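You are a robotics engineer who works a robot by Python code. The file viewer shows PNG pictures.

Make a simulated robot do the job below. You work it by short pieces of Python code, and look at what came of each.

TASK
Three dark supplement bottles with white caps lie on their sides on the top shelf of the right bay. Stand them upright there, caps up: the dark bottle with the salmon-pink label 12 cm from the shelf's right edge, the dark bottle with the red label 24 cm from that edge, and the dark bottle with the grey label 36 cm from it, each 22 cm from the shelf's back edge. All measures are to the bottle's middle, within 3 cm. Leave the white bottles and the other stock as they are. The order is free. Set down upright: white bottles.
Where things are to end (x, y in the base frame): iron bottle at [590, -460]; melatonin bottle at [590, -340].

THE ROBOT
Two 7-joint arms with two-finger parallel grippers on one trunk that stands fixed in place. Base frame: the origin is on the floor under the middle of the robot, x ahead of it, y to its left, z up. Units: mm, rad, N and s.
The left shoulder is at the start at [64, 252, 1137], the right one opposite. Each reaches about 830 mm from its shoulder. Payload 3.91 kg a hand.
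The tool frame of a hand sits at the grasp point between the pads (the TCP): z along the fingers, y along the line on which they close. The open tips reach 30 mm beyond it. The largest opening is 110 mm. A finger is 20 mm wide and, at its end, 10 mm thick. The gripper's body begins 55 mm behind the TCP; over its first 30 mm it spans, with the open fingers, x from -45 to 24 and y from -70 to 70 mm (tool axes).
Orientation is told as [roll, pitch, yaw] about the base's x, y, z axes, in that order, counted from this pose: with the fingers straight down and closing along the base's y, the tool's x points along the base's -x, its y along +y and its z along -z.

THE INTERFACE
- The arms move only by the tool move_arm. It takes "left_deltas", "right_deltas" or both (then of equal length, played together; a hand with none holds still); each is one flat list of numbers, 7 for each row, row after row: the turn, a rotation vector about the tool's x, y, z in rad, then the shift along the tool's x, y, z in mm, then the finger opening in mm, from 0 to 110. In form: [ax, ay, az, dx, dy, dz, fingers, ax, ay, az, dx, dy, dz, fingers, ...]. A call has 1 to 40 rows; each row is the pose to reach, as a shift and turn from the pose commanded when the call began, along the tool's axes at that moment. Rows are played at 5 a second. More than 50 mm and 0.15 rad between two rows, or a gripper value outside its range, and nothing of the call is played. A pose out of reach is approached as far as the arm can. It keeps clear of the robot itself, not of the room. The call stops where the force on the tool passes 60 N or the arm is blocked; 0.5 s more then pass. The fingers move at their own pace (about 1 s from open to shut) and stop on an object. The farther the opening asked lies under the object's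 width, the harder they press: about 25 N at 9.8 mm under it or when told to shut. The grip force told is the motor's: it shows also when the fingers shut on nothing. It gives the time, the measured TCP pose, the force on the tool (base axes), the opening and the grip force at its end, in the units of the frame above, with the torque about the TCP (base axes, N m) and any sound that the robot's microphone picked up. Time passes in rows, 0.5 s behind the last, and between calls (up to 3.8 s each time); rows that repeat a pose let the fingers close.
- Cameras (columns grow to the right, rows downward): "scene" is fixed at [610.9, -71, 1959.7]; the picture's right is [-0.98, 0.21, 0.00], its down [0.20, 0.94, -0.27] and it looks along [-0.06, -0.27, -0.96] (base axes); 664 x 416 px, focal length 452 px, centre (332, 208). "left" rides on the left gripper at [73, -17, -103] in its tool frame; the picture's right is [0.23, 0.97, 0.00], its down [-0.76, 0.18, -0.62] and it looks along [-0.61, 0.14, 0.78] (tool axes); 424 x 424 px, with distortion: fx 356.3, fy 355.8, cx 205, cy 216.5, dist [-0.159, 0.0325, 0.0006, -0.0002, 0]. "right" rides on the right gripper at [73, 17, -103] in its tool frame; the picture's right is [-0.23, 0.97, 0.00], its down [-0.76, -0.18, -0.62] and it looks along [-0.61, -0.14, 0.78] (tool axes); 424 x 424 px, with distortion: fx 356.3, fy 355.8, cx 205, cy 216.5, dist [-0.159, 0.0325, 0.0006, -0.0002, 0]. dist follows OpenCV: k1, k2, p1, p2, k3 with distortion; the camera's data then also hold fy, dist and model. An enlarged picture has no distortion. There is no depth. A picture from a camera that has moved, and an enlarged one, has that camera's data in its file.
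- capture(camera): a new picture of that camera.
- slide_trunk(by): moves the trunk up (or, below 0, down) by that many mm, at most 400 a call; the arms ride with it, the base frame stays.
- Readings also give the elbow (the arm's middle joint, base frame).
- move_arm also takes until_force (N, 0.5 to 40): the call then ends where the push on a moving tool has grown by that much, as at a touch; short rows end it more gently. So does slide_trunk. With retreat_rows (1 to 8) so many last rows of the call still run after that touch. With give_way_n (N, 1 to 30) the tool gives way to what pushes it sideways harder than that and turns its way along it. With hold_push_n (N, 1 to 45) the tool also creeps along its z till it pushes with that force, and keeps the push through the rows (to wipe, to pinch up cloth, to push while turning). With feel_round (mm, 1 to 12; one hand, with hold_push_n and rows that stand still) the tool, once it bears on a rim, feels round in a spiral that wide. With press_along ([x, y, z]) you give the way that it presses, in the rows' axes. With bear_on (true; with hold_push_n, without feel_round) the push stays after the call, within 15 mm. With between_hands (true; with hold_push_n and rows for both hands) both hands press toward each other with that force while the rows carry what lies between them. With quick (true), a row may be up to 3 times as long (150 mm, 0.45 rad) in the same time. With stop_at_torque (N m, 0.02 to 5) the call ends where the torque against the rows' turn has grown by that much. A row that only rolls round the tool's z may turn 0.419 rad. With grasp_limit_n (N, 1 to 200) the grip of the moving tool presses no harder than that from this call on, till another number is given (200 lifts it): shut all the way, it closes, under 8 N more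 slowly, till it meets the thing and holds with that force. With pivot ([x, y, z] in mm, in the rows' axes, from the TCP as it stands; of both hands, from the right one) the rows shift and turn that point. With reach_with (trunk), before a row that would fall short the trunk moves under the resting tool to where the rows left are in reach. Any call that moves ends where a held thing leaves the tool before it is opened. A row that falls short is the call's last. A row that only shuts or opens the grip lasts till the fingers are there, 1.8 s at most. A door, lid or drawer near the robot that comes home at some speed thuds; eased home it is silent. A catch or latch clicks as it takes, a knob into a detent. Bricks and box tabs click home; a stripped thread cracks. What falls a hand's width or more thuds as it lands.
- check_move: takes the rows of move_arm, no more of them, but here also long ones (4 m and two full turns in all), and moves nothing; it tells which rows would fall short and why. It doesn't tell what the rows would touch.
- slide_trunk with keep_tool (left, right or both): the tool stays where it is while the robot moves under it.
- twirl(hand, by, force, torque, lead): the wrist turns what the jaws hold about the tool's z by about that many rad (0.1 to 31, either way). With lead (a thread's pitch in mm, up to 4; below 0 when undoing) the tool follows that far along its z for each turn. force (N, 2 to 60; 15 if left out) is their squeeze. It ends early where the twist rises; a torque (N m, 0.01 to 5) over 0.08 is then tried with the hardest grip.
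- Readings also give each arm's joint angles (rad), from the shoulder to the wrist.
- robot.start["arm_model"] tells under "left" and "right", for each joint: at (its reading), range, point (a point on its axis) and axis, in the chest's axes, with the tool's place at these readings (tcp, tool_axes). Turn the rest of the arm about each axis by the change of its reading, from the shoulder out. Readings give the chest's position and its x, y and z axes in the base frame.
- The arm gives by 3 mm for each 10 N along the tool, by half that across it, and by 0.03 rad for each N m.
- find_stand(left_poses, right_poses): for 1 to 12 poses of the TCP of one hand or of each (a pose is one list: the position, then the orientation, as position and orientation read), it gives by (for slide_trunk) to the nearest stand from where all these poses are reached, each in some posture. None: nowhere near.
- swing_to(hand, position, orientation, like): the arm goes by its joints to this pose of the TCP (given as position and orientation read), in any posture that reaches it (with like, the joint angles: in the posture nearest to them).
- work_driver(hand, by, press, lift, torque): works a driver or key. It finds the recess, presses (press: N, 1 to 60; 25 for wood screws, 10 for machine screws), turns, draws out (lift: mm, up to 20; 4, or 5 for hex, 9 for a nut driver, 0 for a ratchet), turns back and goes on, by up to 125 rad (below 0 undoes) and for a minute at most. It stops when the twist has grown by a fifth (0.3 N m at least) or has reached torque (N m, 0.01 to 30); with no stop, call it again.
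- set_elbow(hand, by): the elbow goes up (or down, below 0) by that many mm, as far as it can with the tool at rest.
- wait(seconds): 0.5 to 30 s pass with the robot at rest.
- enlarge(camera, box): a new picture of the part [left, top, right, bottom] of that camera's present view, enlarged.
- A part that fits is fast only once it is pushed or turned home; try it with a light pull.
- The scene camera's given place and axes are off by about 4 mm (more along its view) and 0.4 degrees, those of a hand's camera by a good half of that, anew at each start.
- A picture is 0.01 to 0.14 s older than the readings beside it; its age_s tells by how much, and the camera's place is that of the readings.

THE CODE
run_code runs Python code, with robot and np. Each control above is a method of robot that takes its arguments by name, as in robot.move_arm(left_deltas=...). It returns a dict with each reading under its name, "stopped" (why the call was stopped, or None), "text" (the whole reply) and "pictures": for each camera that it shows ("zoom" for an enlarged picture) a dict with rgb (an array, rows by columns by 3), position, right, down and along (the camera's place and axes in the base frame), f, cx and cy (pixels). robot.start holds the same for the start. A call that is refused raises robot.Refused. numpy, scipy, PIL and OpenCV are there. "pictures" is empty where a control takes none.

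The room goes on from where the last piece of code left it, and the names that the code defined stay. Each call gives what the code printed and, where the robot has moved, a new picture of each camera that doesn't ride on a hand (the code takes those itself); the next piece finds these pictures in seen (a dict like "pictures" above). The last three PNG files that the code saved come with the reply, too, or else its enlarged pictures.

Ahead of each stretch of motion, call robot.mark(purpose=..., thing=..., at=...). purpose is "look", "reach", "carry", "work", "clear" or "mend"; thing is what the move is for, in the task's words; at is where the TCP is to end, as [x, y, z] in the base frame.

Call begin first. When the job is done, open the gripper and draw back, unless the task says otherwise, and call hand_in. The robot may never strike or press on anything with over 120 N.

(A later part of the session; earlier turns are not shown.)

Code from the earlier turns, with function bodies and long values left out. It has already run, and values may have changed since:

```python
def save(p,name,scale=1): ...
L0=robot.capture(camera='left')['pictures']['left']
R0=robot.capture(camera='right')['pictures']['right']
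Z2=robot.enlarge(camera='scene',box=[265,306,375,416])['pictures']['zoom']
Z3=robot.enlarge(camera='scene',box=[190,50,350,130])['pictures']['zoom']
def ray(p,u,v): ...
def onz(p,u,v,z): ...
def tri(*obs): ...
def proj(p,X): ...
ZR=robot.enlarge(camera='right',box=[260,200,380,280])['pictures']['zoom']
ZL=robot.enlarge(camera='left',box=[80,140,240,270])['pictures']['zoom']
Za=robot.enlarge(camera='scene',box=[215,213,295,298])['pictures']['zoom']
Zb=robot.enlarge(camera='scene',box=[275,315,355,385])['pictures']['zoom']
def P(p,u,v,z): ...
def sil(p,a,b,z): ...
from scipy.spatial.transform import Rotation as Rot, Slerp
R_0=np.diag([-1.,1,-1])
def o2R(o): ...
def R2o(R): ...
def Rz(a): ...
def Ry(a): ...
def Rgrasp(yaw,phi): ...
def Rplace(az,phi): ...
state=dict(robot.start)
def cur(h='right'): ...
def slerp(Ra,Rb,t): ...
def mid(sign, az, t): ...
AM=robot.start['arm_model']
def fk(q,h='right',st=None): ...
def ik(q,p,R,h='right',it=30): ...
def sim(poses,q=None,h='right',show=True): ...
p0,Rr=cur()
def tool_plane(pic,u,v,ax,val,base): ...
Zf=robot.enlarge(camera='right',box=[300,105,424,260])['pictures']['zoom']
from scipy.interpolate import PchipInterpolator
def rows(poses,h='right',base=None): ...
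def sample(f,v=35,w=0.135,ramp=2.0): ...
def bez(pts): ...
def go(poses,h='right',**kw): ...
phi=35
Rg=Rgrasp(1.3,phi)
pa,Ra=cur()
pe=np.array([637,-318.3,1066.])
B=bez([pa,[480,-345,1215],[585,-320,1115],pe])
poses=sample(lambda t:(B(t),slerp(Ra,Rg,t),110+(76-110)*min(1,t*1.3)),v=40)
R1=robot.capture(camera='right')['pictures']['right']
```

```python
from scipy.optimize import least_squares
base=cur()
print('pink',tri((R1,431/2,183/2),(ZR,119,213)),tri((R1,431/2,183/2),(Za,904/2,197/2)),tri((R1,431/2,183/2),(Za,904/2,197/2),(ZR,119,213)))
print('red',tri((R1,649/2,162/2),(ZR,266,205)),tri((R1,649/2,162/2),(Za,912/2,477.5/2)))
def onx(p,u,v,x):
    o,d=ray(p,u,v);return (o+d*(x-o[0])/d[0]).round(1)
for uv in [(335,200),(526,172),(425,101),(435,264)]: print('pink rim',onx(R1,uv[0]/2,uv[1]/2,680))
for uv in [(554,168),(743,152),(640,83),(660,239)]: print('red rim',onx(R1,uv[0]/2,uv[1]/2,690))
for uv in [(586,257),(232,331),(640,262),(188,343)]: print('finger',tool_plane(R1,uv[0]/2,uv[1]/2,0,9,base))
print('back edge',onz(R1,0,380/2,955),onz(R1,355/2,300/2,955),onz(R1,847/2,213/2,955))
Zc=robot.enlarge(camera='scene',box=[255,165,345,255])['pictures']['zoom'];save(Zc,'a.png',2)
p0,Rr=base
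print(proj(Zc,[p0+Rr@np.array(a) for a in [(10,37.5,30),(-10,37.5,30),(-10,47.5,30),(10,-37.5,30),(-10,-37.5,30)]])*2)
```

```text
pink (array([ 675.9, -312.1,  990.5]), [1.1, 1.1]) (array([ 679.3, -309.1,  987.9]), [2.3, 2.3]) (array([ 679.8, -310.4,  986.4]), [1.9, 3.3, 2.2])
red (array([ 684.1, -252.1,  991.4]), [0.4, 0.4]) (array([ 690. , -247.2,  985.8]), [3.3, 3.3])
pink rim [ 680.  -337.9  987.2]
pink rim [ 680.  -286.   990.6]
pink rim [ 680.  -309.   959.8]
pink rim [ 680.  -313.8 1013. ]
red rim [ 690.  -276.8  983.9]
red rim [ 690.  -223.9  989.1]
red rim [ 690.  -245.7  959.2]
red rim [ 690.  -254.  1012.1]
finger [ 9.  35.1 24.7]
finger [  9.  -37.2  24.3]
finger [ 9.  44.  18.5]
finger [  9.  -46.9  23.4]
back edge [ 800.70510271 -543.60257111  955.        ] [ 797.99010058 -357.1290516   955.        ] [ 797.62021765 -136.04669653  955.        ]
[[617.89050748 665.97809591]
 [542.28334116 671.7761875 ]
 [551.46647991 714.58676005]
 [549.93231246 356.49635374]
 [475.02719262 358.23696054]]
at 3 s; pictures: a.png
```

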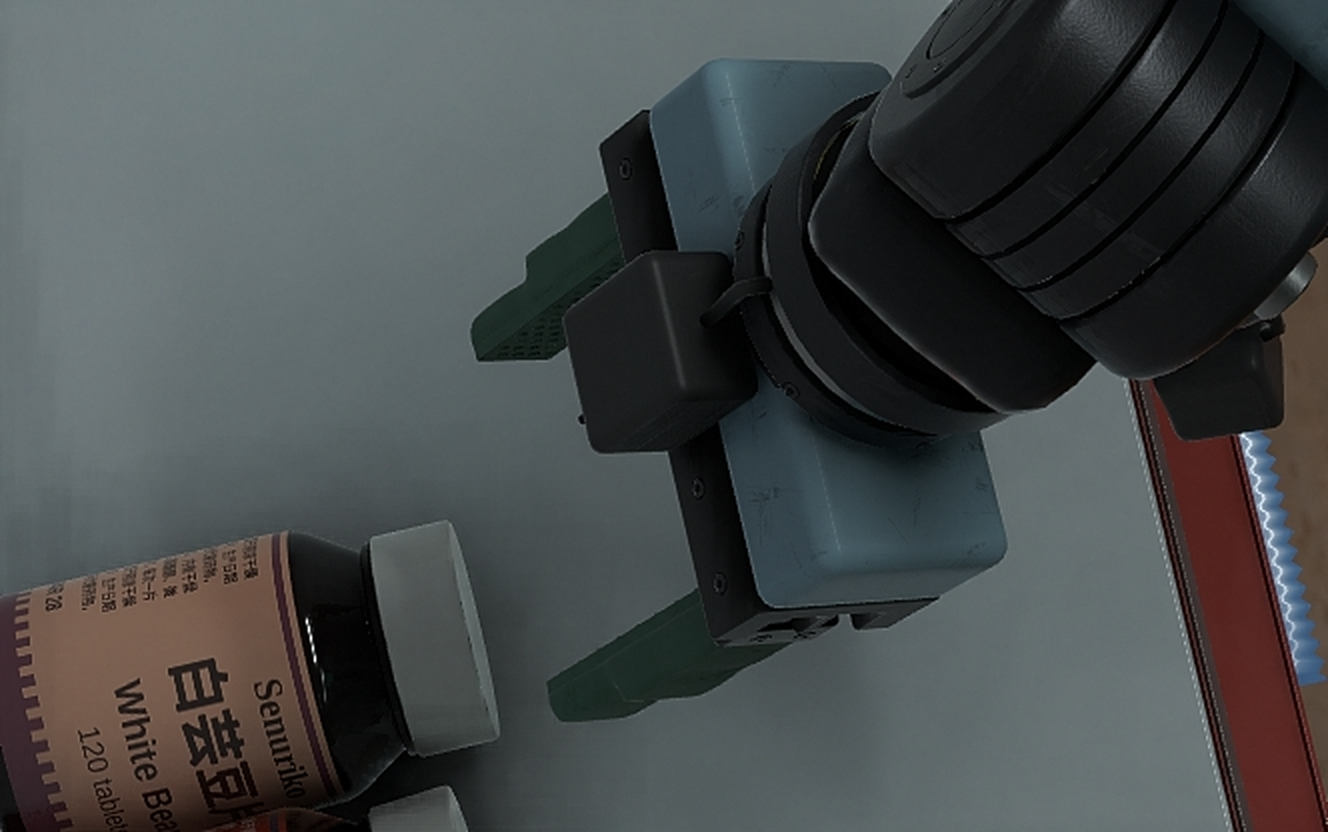

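```python
Zd=robot.enlarge(camera='right',box=[160,10,380,230])['pictures']['zoom'];save(Zd,'a.png',3)
Ze=robot.enlarge(camera='right',box=[60,140,160,240])['pictures']['zoom'];save(Ze,'b.png',2)
```

```text
at 3 s; pictures: a.png, b.png
```

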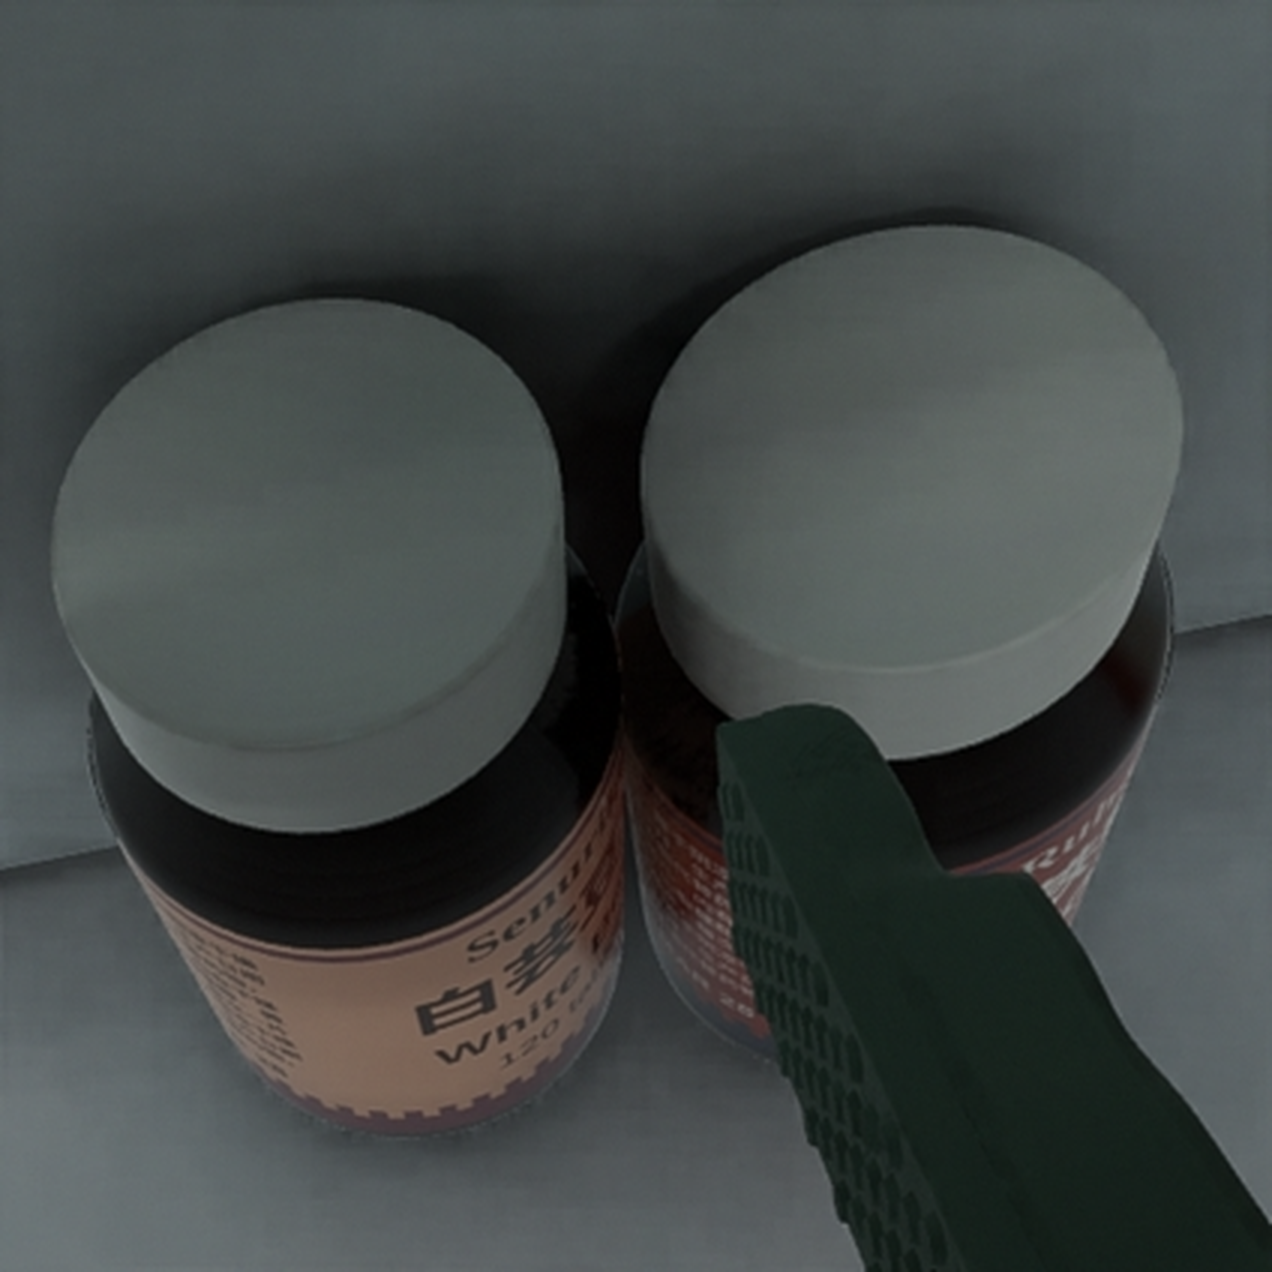

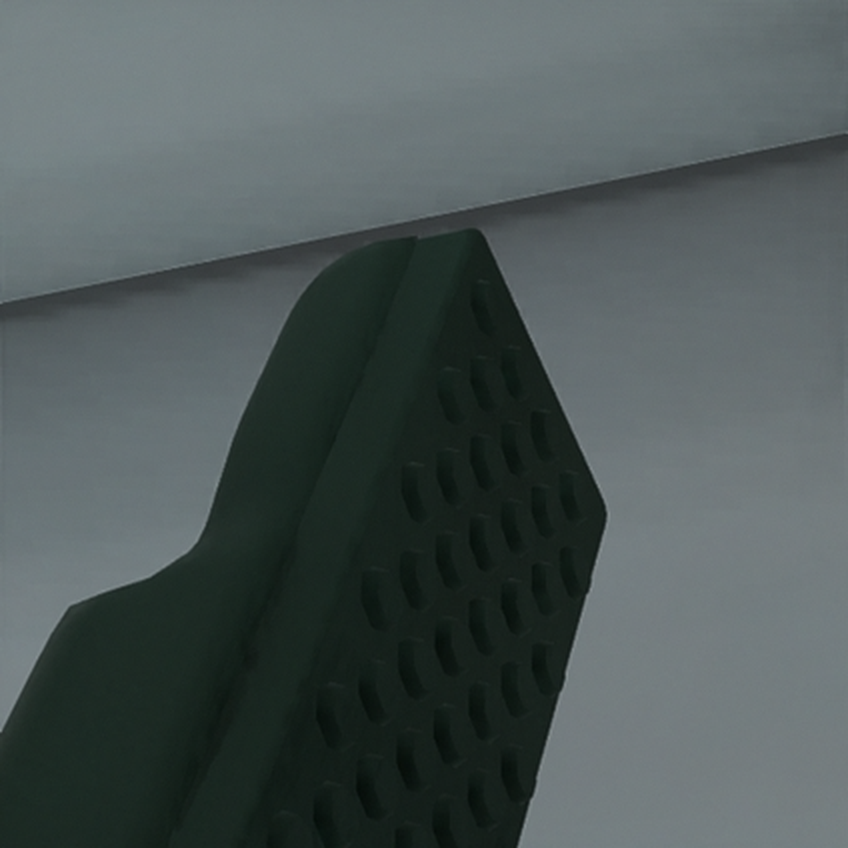

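```python
def corr(p,c):
    M=np.array([p['right'],p['down'],p['along']]).T
    q={k:v for k,v in p.items()};M2=M@Rot.from_rotvec(c[:3]).as_matrix()
    q['right'],q['down'],q['along']=M2.T;q['position']=np.array(p['position'])+M@c[3:];return q
b0=(np.array(robot.start['right_position']),o2R(robot.start['right_orientation']))
bl=(np.array(robot.start['left_position']),o2R(robot.start['left_orientation']));b1=base
names='wx zt zs xb xf yc ysm px py rx ry rc gx gy'.split()
x0=np.r_[np.zeros(18),10,30,953,803,509,-694,49,680,-310,689,-247,26.5,585,-69]
def res(x):
    cs,cr,cl=x[:6],x[6:12],x[12:18];wx,zt,zs,xb,xf,yc,ysm,px,py,rx,ry,rc,gx,gy=x[18:]
    e=list(cs[:3]/.005)+list(cs[3:]/[3,3,6])+list(cr[:3]/.003)+list(cr[3:]/[1.7,1.7,3])+list(cl[:3]/.003)+list(cl[3:]/[1.7,1.7,3])+[(wx-10)/1,(zt-30)/2]
    def pt(p,c,u,v,X,s):
        o,d=ray(corr(p,c),u,v);w=np.array(X)-o;e.extend((w-d*(w@d))/s)
    F=lambda b,sx,y:b[0]+b[1]@np.array([sx*wx,y,zt])
    for p,c,u,v,b,sx,y in [(Zf,cr,126,53,b0,1,55),(Zf,cr,126,161,b0,-1,55),(R0,cr,80,175,b0,1,-55),(R0,cr,96,206.5,b0,-1,-55),(Zd,cr,716/3,724/3,b1,1,37.45),(Ze,cr,241,113.5,b1,1,-37.45),(Ze,cr,304,257,b1,-1,-37.45),
        (Zc,cs,273.5,340.5,b1,-1,37.45),(Zc,cs,274.5,179.5,b1,1,-37.45),(Zc,cs,239,180.5,b1,-1,-37.45),(L0,cl,69.5,114,bl,1,-55),(L0,cl,69.5,154,bl,-1,-55),(L0,cl,326.5,167.5,bl,1,55),(L0,cl,310,200,bl,-1,55)]:
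        pt(p,c,u,v,F(b,sx,y),.5)
    pt(Z3,cs,540,150,[xf,yc,zs],1);pt(R0,cr,13,186,[xf,yc,zs],1.5);pt(Z3,cs,62,239,[xb,yc,zs],1)
    pt(Z2,cs,606,296,[xf,ysm,zs],1.5);pt(L0,cl,243,116,[xf,ysm,zs],1.5)
    pt(Za,cs,452,98.5,[px,py,zs+32.5],.6);pt(Za,cs,456,238.75,[rx,ry,zs+32.5],.6)
    pt(Zb,cs,506.25,113.5,[gx,gy,zs+26.7],.6);pt(ZL,cl,140,100,[gx,gy,zs+26.7],.8)
    for u,v in [(0,151.5),(423.5,66)]: e.append((onz(corr(Ze,cr),u,v,zs)[0]-xb)/1.5)
    e.append((onz(corr(Zd,cr),423.5,614/3,zs)[0]-xb)/1.5)
    def rim(p,c,uvs,C,yaw,s):
        n=Rz(yaw)[:,0];q=corr(p,c)
        for u,v in uvs:
            o,d=ray(q,u,v);X=o+d*((C-o)@n)/(d@n);e.append((np.linalg.norm(X-C)-rc)/s)
    rim(Zd,cr,np.array([(52,560),(110,405),(335,297),(500,365),(560,500),(450,695),(280,750),(120,695)])/3,np.array([px,py,zs+32.5]),1.3,.5)
    rim(Zd,cr,np.array([(642,470),(720,320),(935,225),(1100,275),(1183,420),(1100,595),(890,668),(715,615)])/3,np.array([rx,ry,zs+32.5]),5.2,.5)
    rim(ZR,cr,[(57,220),(122,171),(182,208),(115,256)],np.array([px,py,zs+32.5]),1.3,1.2)
    rim(ZR,cr,[(201,210),(268,162),(332,202),(262,248)],np.array([rx,ry,zs+32.5]),5.2,1.2)
    return np.array(e)
sol=least_squares(res,x0,x_scale=np.r_[[.003]*3,[2]*3,[.003]*3,[2]*3,[.003]*3,[2]*3,[1]*14],diff_step=None)
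sd=np.sqrt(np.diag(np.linalg.inv(sol.jac.T@sol.jac)))
cs,cr,cl=sol.x[:6],sol.x[6:12],sol.x[12:18]
print(sol.cost*2,len(sol.fun),cs.round(4),cr.round(4),cl.round(4))
for n,v,s in zip(names,sol.x[18:],sd[18:]):print(n,round(v,1),round(s,1))
zs=sol.x[20];A=corr(Za,cs);Bq=corr(Zb,cs);zc=zs+32.5
print('pink',sil(A,(877,80),(931,314),zc),sil(A,(705,92),(770,380),zc),sil(A,(366,172),(428,455),zc))
print('red',sil(A,(877,361),(947,594),zc),sil(A,(704,384),(785,671),zc),sil(A,(358,490),(442,778),zc))
zc=zs+26.7
print('grey',sil(Bq,(964,112),(1061,342),zc),sil(Bq,(777,159),(898,455),zc),sil(Bq,(316,368),(432,664),zc))
```

```text
29.90390110731239 116 [ 3.0000e-04 -5.0000e-04  2.7000e-03 -6.6930e-01 -5.2290e-01  6.9176e+00] [-7.0000e-04  9.0000e-04  2.0000e-03  1.1636e+00 -2.8461e+00 -2.4982e+00] [ 2.9000e-03 -3.0000e-04  1.1000e-03  1.9827e+00  1.4401e+00  4.0560e-01]
wx 9.4 0.2
zt 30.1 0.9
zs 950.3 0.8
xb 800.7 1.2
xf 509.5 0.9
yc -694.6 1.3
ysm 48.8 1.3
px 679.7 0.7
py -309.9 0.3
rx 689.3 0.8
ry -247.4 0.4
rc 26.3 0.2
gx 586.9 0.8
gy -70.6 0.8
pink (array([ 679.5, -309.8,  982.8]), 55.5) (array([ 717.6, -308.9,  982.8]), 68.1) (array([ 794.9, -307.5,  982.8]), 66.6)
red (array([ 689.2, -247. ,  982.8]), 54.5) (array([ 727.2, -244. ,  982.8]), 66.5) (array([ 804.9, -236.9,  982.8]), 66.6)
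grey (array([586.7, -71. , 977. ]), 42.3) (array([619.5, -64.3, 977. ]), 53.9) (array([705. , -47.3, 977. ]), 53.0)
at 3 s; pictures: none, as the robot has not moved
```

```python
pa,Ra=cur()
W=np.array([(672,-283,25),(688,-283.3,14),(700,-287.5,12.5),(712,-291.5,11),(729,-293,0),(739,-293.5,-21)],float)
W=np.vstack([pa,W+[-9.4,-37.65,982.8+30]])
s=np.r_[0,np.cumsum(np.linalg.norm(np.diff(W,axis=0),axis=1))];I=PchipInterpolator(s/s[-1],W)
poses=[(I(t),Rg,76) for t in np.linspace(0,1,25)[1:]]
r=go(poses,until_force=8)
R2=robot.capture(camera='right')['pictures']['right'];save(R2,'r.png',2)
Zc=robot.enlarge(camera='scene',box=[205,180,325,300])['pictures']['zoom'];save(Zc,'a.png',2)
```

```text
24 rows; aim [ 729.6 -331.2  991.8] [ 0.    -0.611  0.023]
t: 8.3
left_position: [433.4, -17.7, 1249.1]
left_orientation: [0.0, 0.0, 0.002]
left_contact_force: [-0.3, -0.1, 0.4]
left_moment: [0.0, 0.01, -0.02]
left_grip_width: 110.1
left_grip_force: 0.1
left_joint angles: [2.524, 0.073, -1.269, 1.293, 1.986, -1.995, 1.389]
left_elbow: [354.8, 244.0, 1301.1]
right_position: [728.2, -334.0, 992.4]
right_orientation: [0.002, -0.604, 0.022]
right_contact_force: [0.2, 0.1, -0.5]
right_moment: [0.0, 0.04, 0.01]
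right_grip_width: 74.9
right_grip_force: 0.0
right_joint angles: [-0.735, 2.515, 0.897, 1.194, -1.426, 0.74, -2.594]
right_elbow: [335.6, -428.4, 1222.8]
right joints allow a turn about the tool's z of: [5.585, -0.349]
trunk travel left (down, up): [-400.0, 114.0]
chest position: [46.0, -0.0, 1145.7]
chest axes: [[0.8927, 0.0, -0.4506], [0.0, 1.0, 0.0], [0.4506, 0.0, 0.8927]]
at 8 s; pictures: scene, r.png, a.png
```

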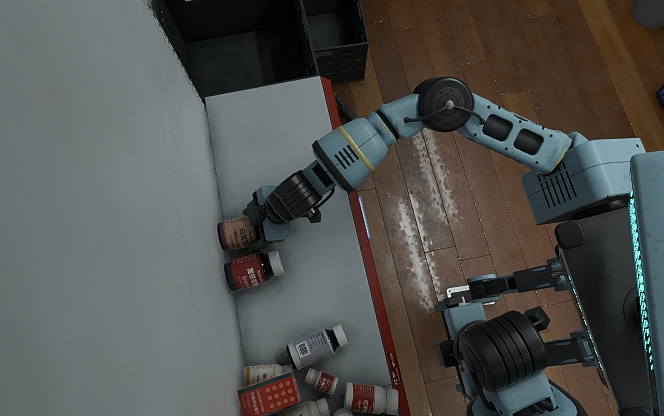

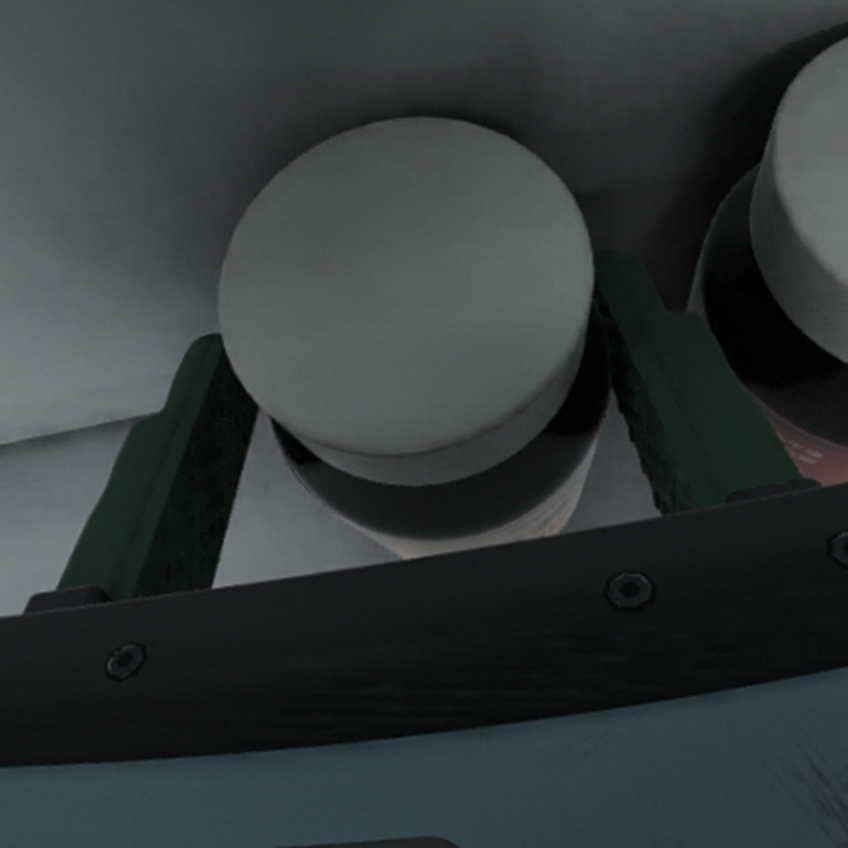

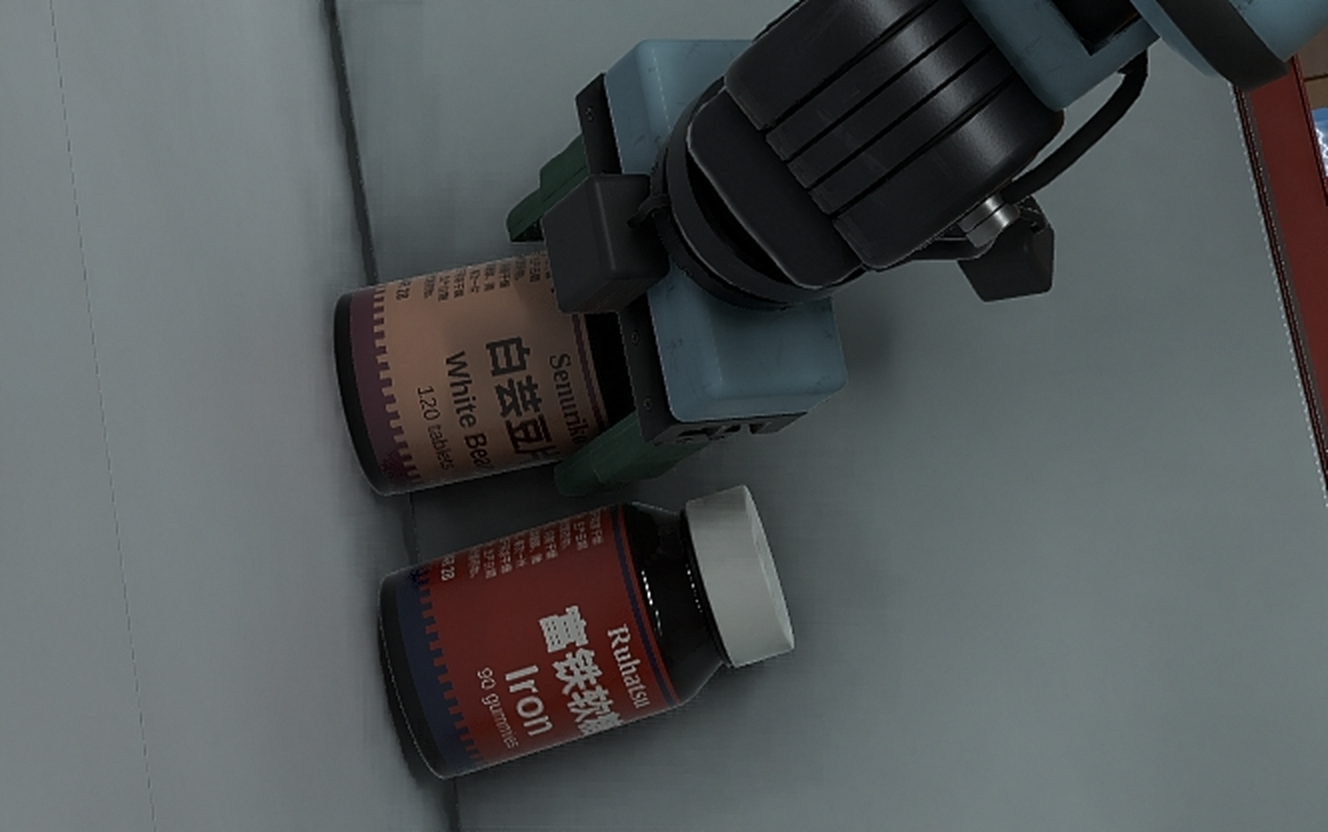

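```python
A=corr(Zc,cs);zc=zs+32.5
print('pink base',sil(A,(335,295),(378,496),zc),'side',P(A,545,250,zc),P(A,350,291,zc))
print('red',sil(A,(748,485),(796,648),zc),sil(A,(622,502),(682,704),zc),sil(A,(379,577),(438,780),zc))
def fitcap(pic,uvs,n,x0,rc=26.3):
    q=corr(pic,cr);rs=[ray(q,u,v) for u,v in uvs]
    def f(C): return [np.linalg.norm(o+d*((C-o)@n)/(d@n)-C)-rc for o,d in rs]
    s=least_squares(f,np.array(x0,float));return s.x.round(1),np.round(s.fun,1)
print(fitcap(R2,np.array([(219,305),(275,175),(420,117),(540,162),(594,268),(540,388),(385,452),(265,410)])/2,Rz(1)[:,0],[687,-330,983]))
```

```text
pink base (array([ 807.4, -328.5,  982.8]), 67.4) side [ 741.43557518 -362.65356304  982.83432444] [ 804.51589909 -362.40732767  982.83432444]
red (array([ 688.7, -247.1,  982.8]), 53.7) (array([ 727.2, -243.9,  982.8]), 66.4) (array([ 804.7, -236.7,  982.8]), 66.2)
(array([ 691.7, -326.5,  983.2]), array([-0.1,  0.2, -0.1, -0.4,  0.5,  0. , -0.3,  0.1]))
at 8 s; pictures: none, as the robot has not moved
```

```python
pa,Ra=cur()
robot.mark(purpose='reach',thing='dark bottle with the salmon-pink label',at=[739,-334,992])
r=go([(pa+[5,-.5,0],Ra,76),(pa+[11,0,0],Ra,76),(pa+[11,0,0],Ra,45)])
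R2=robot.capture(camera='right')['pictures']['right'];save(R2,'r.png',2)
Zc=robot.enlarge(camera='scene',box=[205,180,325,300])['pictures']['zoom'];save(Zc,'a.png',2)
```

```text
3 rows; aim [ 739.2 -334.   992.4] [ 0.002 -0.604  0.022]
t: 9.5
left_position: [433.3, -17.7, 1249.2]
left_orientation: [0.0, 0.0, 0.002]
left_contact_force: [0.4, -0.6, 0.2]
left_moment: [-0.01, -0.02, -0.02]
left_grip_width: 110.1
left_grip_force: 0.1
left_joint angles: [2.524, 0.073, -1.269, 1.293, 1.986, -1.995, 1.389]
left_elbow: [354.8, 244.0, 1301.1]
right_position: [738.2, -334.3, 992.5]
right_orientation: [0.0, -0.602, 0.024]
right_contact_force: [-0.1, -0.1, 0.0]
right_moment: [0.05, 0.02, 0.01]
right_grip_width: 65.2
right_grip_force: 25.1
right_joint angles: [-0.763, 2.545, 0.918, 1.121, -1.388, 0.75, -2.648]
right_elbow: [339.4, -418.8, 1216.2]
right joints allow a turn about the tool's z of: [5.585, -0.349]
trunk travel left (down, up): [-400.0, 114.0]
chest position: [46.0, -0.0, 1145.7]
chest axes: [[0.8928, 0.0, -0.4505], [0.0, 1.0, 0.0], [0.4505, 0.0, 0.8928]]
at 10 s; pictures: scene, r.png, a.png
```

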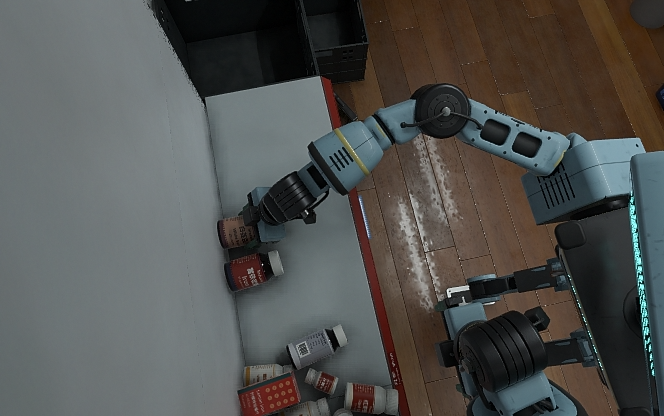

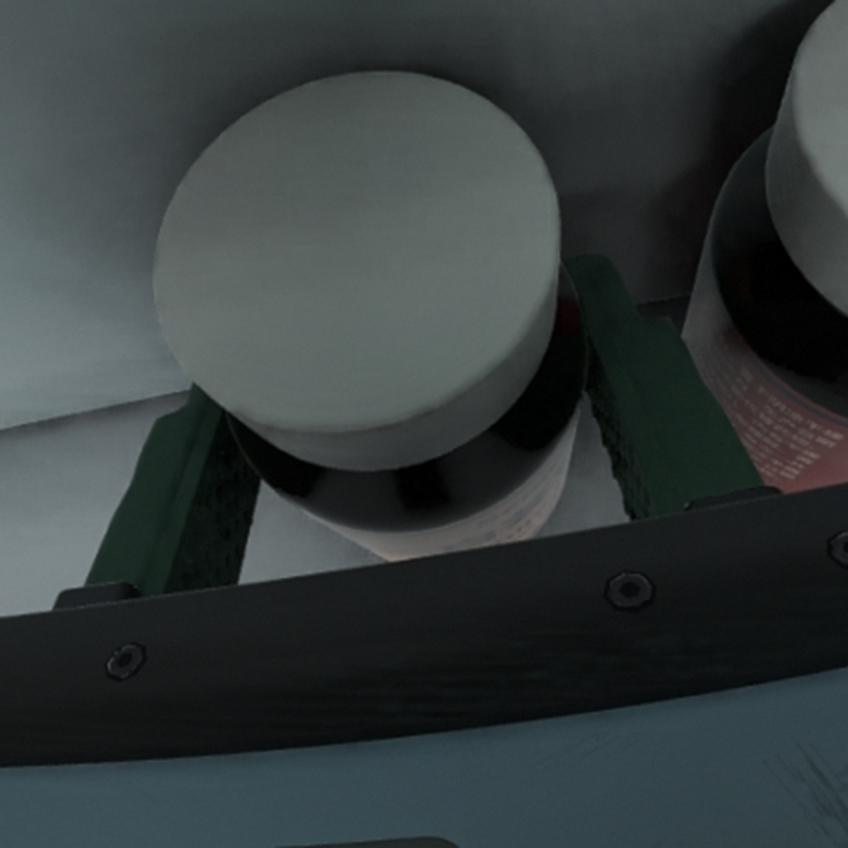

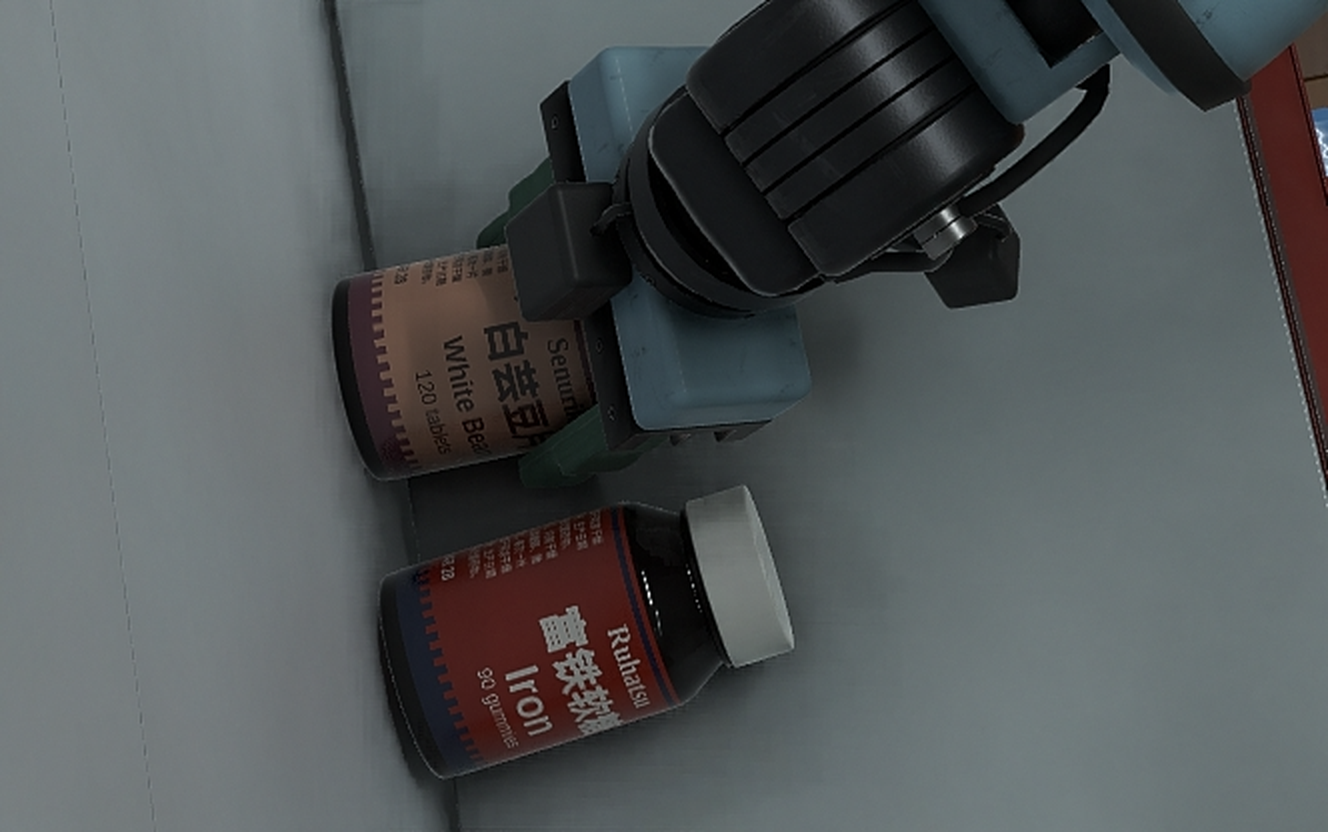

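```python
print(fitcap(R2,np.array([(153,280),(215,140),(380,70),(505,120),(559,225),(505,355),(335,432),(205,388)])/2,Rz(1)[:,0],[687,-330,983]))
def boxpts(lo,hi,st=8):
    g=[np.linspace(a,b,max(2,int((b-a)/st)+1)) for a,b in zip(lo,hi)]
    return np.stack(np.meshgrid(*g),-1).reshape(-1,3)
def cylpts(a,b,r):
    a=np.array(a,float);b=np.array(b,float);n=(b-a)/np.linalg.norm(b-a);u=np.cross(n,[.1,1,.2]);u/=np.linalg.norm(u);v=np.cross(n,u)
    return np.array([a+(b-a)*t+r*(u*np.cos(k)+v*np.sin(k)) for t in np.linspace(0,1,12) for k in np.linspace(0,6.28,24)])
HB=np.vstack([boxpts([-28,-70,-105],[28,70,-55]),boxpts([-58,-20,-110],[-24,20,-60]),boxpts([50,-8,-130],[98,42,-85]),cylpts([0,0,-105],[0,0,-230],55)])
def handpts(g): return np.vstack([HB]+[boxpts([-10,g/2,3],[10,g/2+10,30],4)*[1,s,1] for s in(1,-1)]+[boxpts([-10,g/2,-55],[10,g/2+16,3],4)*[1,s,1] for s in(1,-1)])
def dcyl(X,a,b,r):
    a=np.array(a,float);b=np.array(b,float);L=np.linalg.norm(b-a);n=(b-a)/L;t=(X-a)@n
    dr=np.linalg.norm(X-a-np.outer(t,n),axis=1)-r;da=np.abs(t-L/2)-L/2
    return (np.hypot(np.maximum(dr,0),np.maximum(da,0))+np.minimum(np.maximum(dr,da),0)).min()
obst={'red':([689,-247,983],[805,-237,983],33),'grey':([586.7,-71,977],[705,-47.3,977],27)}
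def clear(poses,held=None,g=None):
    out={k:[] for k in ['shelf','wall']+list(obst)}
    for p,R,gg in poses:
        X=handpts(g or gg)
        if held is not None:X=np.vstack([X,held])
        X=X@R.T+p
        out['shelf'].append(X[:,2].min()-zs);out['wall'].append(808-X[:,0].max())
        for k,o in obst.items():out[k].append(dcyl(X,*o))
    for k,v in out.items():print(k,np.round(v).astype(int).tolist())
def sm(t,a=0,b=1):
    t=min(1,max(0,(t-a)/(b-a)));return t*t*(3-2*t)
def lin(t,a,b,e=.15):
    t=min(1,max(0,(t-a)/(b-a)));k=1/(1-e)
    return k*t*t/(2*e) if t<e else (1-k*(1-t)**2/(2*e) if t>1-e else k*(t-e/2))
def Rh(az,tilt,roll): return Rz(az)@Ry(-tilt)@R_0@Rz(roll)
def inhand(base_c,L,r):
    pa,Ra=cur();ay=Ra[:,1];up=np.array([-ay[1],ay[0],0]);up/=np.linalg.norm(up)
    b=Ra.T@(np.array(base_c)-pa);b[1]=0;u=Ra.T@up
    return b,u,cylpts(b,b+u*L,r)
hb,hu,held=inhand([807.2,-332.7,zs+32.6],116,33);print(hb,hu)
def carry_plan(tgt,az,ctrl,hover=12,g=45):
    pa,Ra=cur();o=np.degrees(state['right_orientation']);ph=-o[1];y0=o[2]
    Re=Rh(az,90-ph,180);pe=np.array([tgt[0],tgt[1],zs+hover])-Re@hb
    print('up at end',(Re@hu).round(3),pe)
    B=bez([pa]+ctrl(pa,pe)+[pe])
    def f(t):
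        k=lin(t,.07,.93);return B(t),Rh(y0+(az-y0)*k,ph+(90-2*ph)*k,180*k),g
    return sample(f,v=30,w=.14)
poses=carry_plan((588,-578),10,lambda pa,pe:[pa+[-35,-15,70],pe+[15,30,75]])
print(len(poses));clear(poses,held,65)
print(robot.check_move(right_deltas=rows(poses))['text'])
```

```text
(array([ 692.3, -332.4,  981.8]), array([ 0.1,  0.2,  0.2, -0.7,  0.3,  0.3, -0.1, -0.3]))
[-51.46842586   0.          46.96871425] [ 8.24204680e-01  2.16709602e-18 -5.66292014e-01]
up at end [-0.  0.  1.] [ 578.57964855 -579.66106213 1031.35284971]
26
shelf [6, 22, 32, 38, 44, 48, 50, 52, 55, 55, 55, 54, 53, 51, 49, 47, 45, 43, 42, 40, 39, 37, 36, 32, 18, 12]
wall [3, 15, 21, 25, 29, 34, 40, 47, 54, 63, 72, 81, 90, 100, 109, 119, 128, 137, 145, 152, 159, 165, 171, 178, 186, 187]
red [12, 25, 38, 48, 57, 64, 71, 80, 90, 100, 111, 122, 135, 147, 160, 174, 187, 201, 214, 222, 229, 236, 244, 256, 268, 271]
grey [190, 201, 213, 213, 214, 218, 225, 234, 245, 259, 274, 285, 297, 311, 326, 339, 351, 364, 373, 381, 389, 398, 408, 422, 433, 435]
every row is in reach
at 10 s; pictures: scene
```

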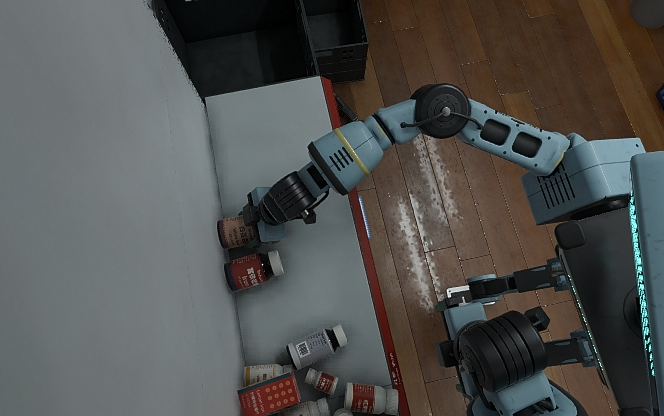

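```python
robot.mark(purpose='carry',thing='dark bottle with the salmon-pink label',at=[579,-580,1019])
r=go(poses)
R3=robot.capture(camera='right')['pictures']['right'];save(R3,'r.png',2)
Zc=robot.enlarge(camera='scene',box=[250,50,370,170])['pictures']['zoom'];save(Zc,'a.png',2)
```

```text
26 rows; aim [ 578.6 -579.7 1031.4] [ 0.     0.969 -2.967]
t: 15.2
left_position: [433.4, -17.7, 1249.2]
left_orientation: [0.0, 0.0, 0.002]
left_contact_force: [-0.7, -0.3, -0.1]
left_moment: [-0.02, 0.0, -0.01]
left_grip_width: 110.1
left_grip_force: 0.1
left_joint angles: [2.525, 0.072, -1.267, 1.293, 1.986, -1.995, 1.389]
left_elbow: [356.1, 248.9, 1299.7]
right_position: [578.8, -576.1, 1029.9]
right_orientation: [0.0, 0.974, -2.97]
right_contact_force: [0.3, 0.2, -0.1]
right_moment: [-0.01, -0.01, -0.01]
right_grip_width: 65.2
right_grip_force: 24.9
right_joint angles: [-0.358, 1.663, 0.757, 1.532, -1.271, 0.545, -0.283]
right_elbow: [114.1, -580.9, 1155.1]
right joints allow a turn about the tool's z of: [3.316, -2.618]
trunk travel left (down, up): [-400.0, 114.0]
chest position: [46.1, -0.0, 1145.5]
chest axes: [[0.8926, 0.0, -0.4509], [0.0, 1.0, 0.0], [0.4509, 0.0, 0.8926]]
at 15 s; pictures: scene, r.png, a.png
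```

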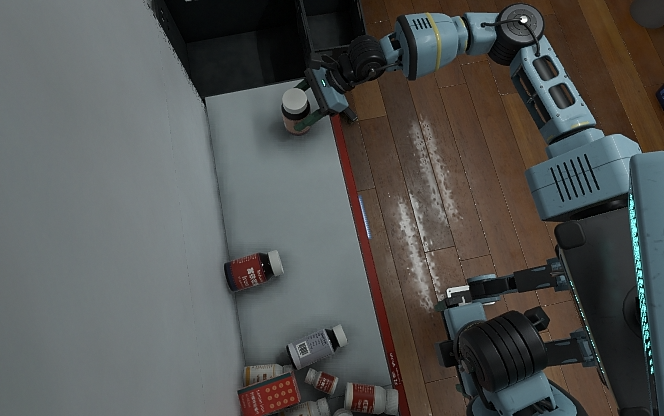

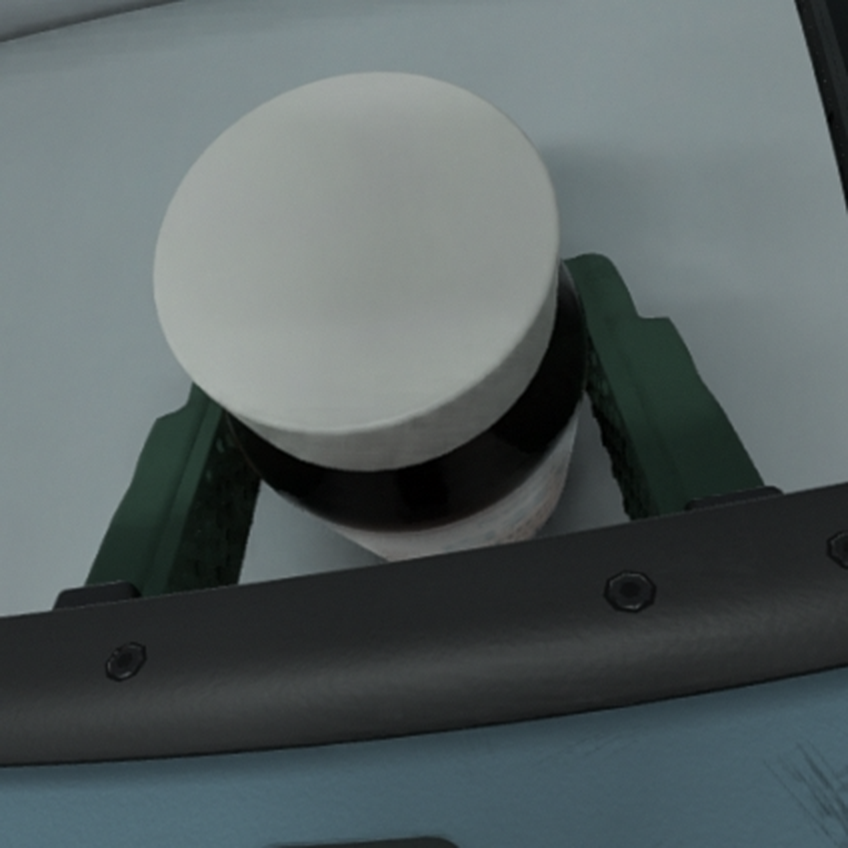

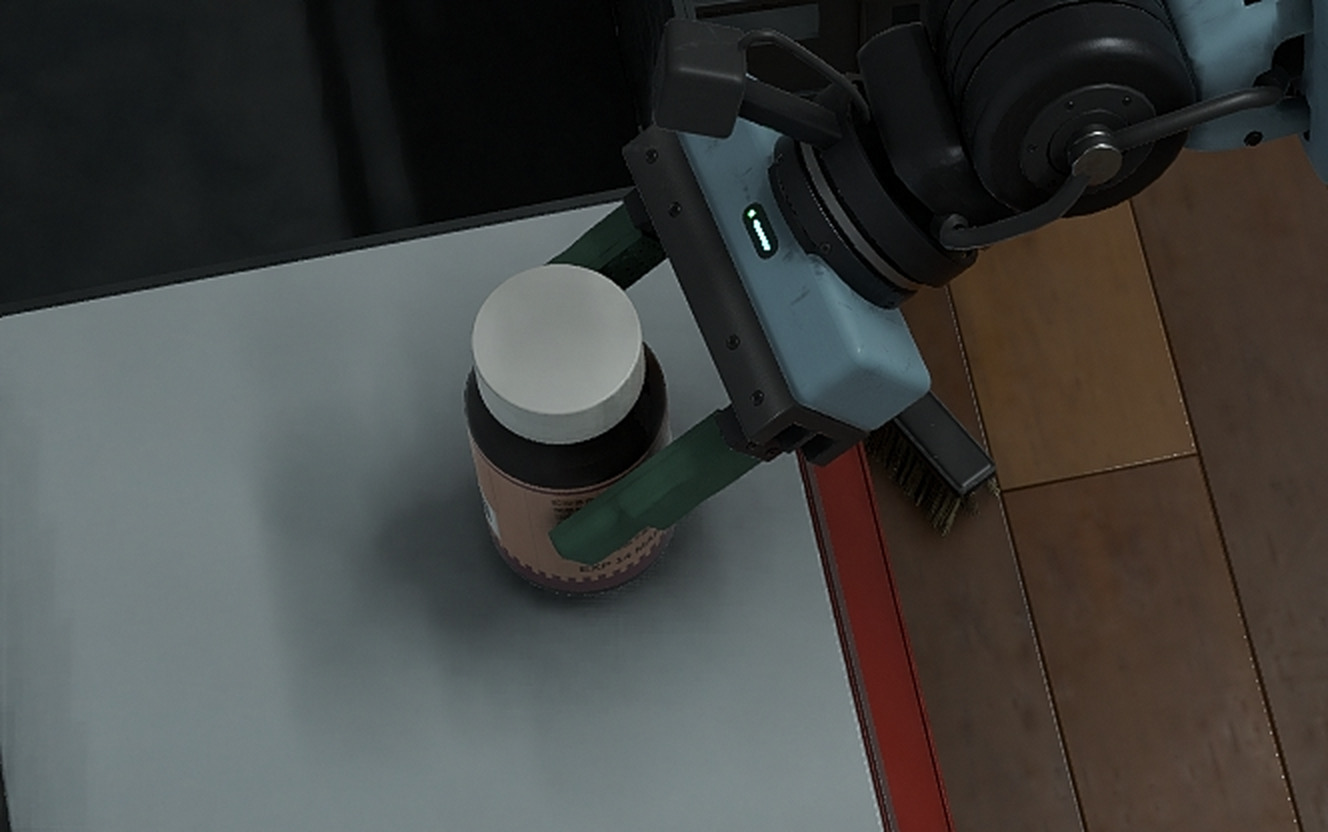

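```python
def setdown(g=45):
    pa,Ra=cur();b=pa+Ra@hb;print('base',b.round(1),'up',(Ra@hu).round(3));d=b[2]-zs
    st=[(d-3)/2,d-3]+list(np.arange(d-1.5,d+5,1.5))
    return go([(pa-[0,0,x],Ra,g) for x in st],until_force=3)
r=setdown()
```

```text
base [ 588.6 -574.4  960.9] up [-0.005 -0.001  1.   ]
7 rows; aim [ 578.8 -576.1 1014.8] [ 0.     0.974 -2.97 ]
t: 17.1
left_position: [433.2, -17.6, 1249.1]
left_orientation: [0.0, 0.0, 0.002]
left_contact_force: [0.8, 0.8, -0.8]
left_moment: [0.01, 0.0, 0.01]
left_grip_width: 110.1
left_grip_force: 0.0
left_joint angles: [2.525, 0.072, -1.267, 1.293, 1.986, -1.995, 1.389]
left_elbow: [356.1, 248.9, 1299.7]
right_position: [578.5, -579.4, 1019.7]
right_orientation: [0.002, 0.976, -2.967]
right_contact_force: [0.1, -1.3, 0.6]
right_moment: [-0.03, 0.04, 0.0]
right_grip_width: 65.2
right_grip_force: 24.9
right_joint angles: [-0.377, 1.669, 0.742, 1.525, -1.246, 0.511, -0.311]
right_elbow: [120.9, -582.7, 1155.5]
right joints allow a turn about the tool's z of: [5.061, -2.618]
trunk travel left (down, up): [-400.0, 114.0]
chest position: [45.9, -0.0, 1145.4]
chest axes: [[0.8926, 0.0, -0.4508], [0.0, 1.0, 0.0], [0.4508, 0.0, 0.8926]]
stopped in row 7 (right hand): the force on the tool changed by as much as was asked; the commanded pose now lies on the row's line, as far along as the tool got
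at 17 s; pictures: scene
```

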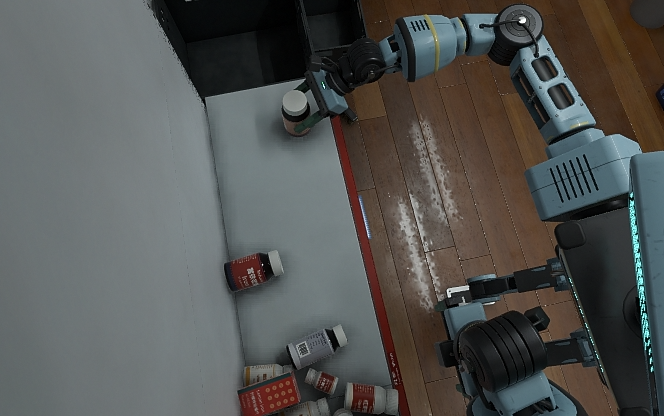

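```python
pa,Ra=cur();b=pa+Ra@hb;print(b)
obst['pink']=([b[0],b[1],zs],[b[0],b[1],zs+116],33)
def leave_plan(g,back):
    pa,Ra=cur();pe=pa+np.array(back,float)
    return [(pa,Ra,g)]+sample(lambda t:(pa+(pe-pa)*t,Ra,g),v=35,ramp=1.5)
def reach_plan(p1,az,ph0,pe,yaw,ph,ctrl,g0,g1,a=.05,b_=.95):
    B=bez([p1]+ctrl(p1,pe)+[pe])
    def f(t):
        k=lin(t,a,b_);return B(t),Rh(az+(yaw-az)*k,(90-ph0)+(ph-90+ph0)*k,180*(1-k)),g0+(g1-g0)*sm(t,.3,.7)
    return sample(f,v=35,w=.14)
lv=leave_plan(90,[-58,-10,60]);clear(lv)
Rg=Rgrasp(5,35);pg=np.array([744.8,-242.1,zs+32.6])-11.5*Rg[:,2];pre=pg-65*Rg[:,2];print(pg,pre)
rp=reach_plan(lv[-1][0],10,34.3,pre,5,35,lambda a,e:[a+[-10,30,40],e+[-45,-15,55]],90,90);clear(rp)
print(len(lv),len(rp),robot.check_move(right_deltas=rows(lv+rp+[(pg,Rg,90)]))['text'])
```

```text
[ 588.42587288 -577.74457701  950.75222555]
shelf [44, 52, 74, 97, 104]
wall [190, 197, 219, 241, 248]
red [259, 263, 279, 297, 304]
grey [423, 426, 433, 442, 445]
pink [10, 12, 13, 22, 27]
[ 738.22897124 -242.67489052  992.35457295] [ 701.08837393 -245.92427175 1045.59945583]
shelf [110, 112, 109, 105, 102, 98, 95, 93, 91, 89, 88, 88, 87, 85, 84, 83, 83, 83, 83, 83, 83, 83, 81, 71, 65]
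wall [248, 242, 234, 227, 219, 211, 202, 194, 186, 178, 170, 161, 152, 144, 137, 130, 124, 119, 115, 111, 109, 107, 100, 82, 77]
red [300, 286, 275, 266, 257, 248, 238, 228, 218, 206, 194, 178, 158, 138, 119, 101, 85, 71, 58, 48, 40, 33, 28, 24, 22]
grey [440, 423, 410, 400, 389, 379, 368, 357, 347, 337, 318, 299, 282, 266, 248, 230, 214, 200, 189, 179, 164, 151, 136, 122, 118]
pink [23, 13, 12, 19, 25, 30, 37, 51, 70, 85, 89, 95, 104, 116, 126, 132, 140, 151, 164, 178, 193, 204, 214, 227, 229]
5 25 right hand would fall short: row 31 (row 31: joint 2 at its end (1 is at the shoulder); short by 15.0 mm and 0.0 rad; another posture of the arm reaches the last pose; with reach_with the robot looks for a place from which the rows are in reach)
at 17 s; pictures: scene
```

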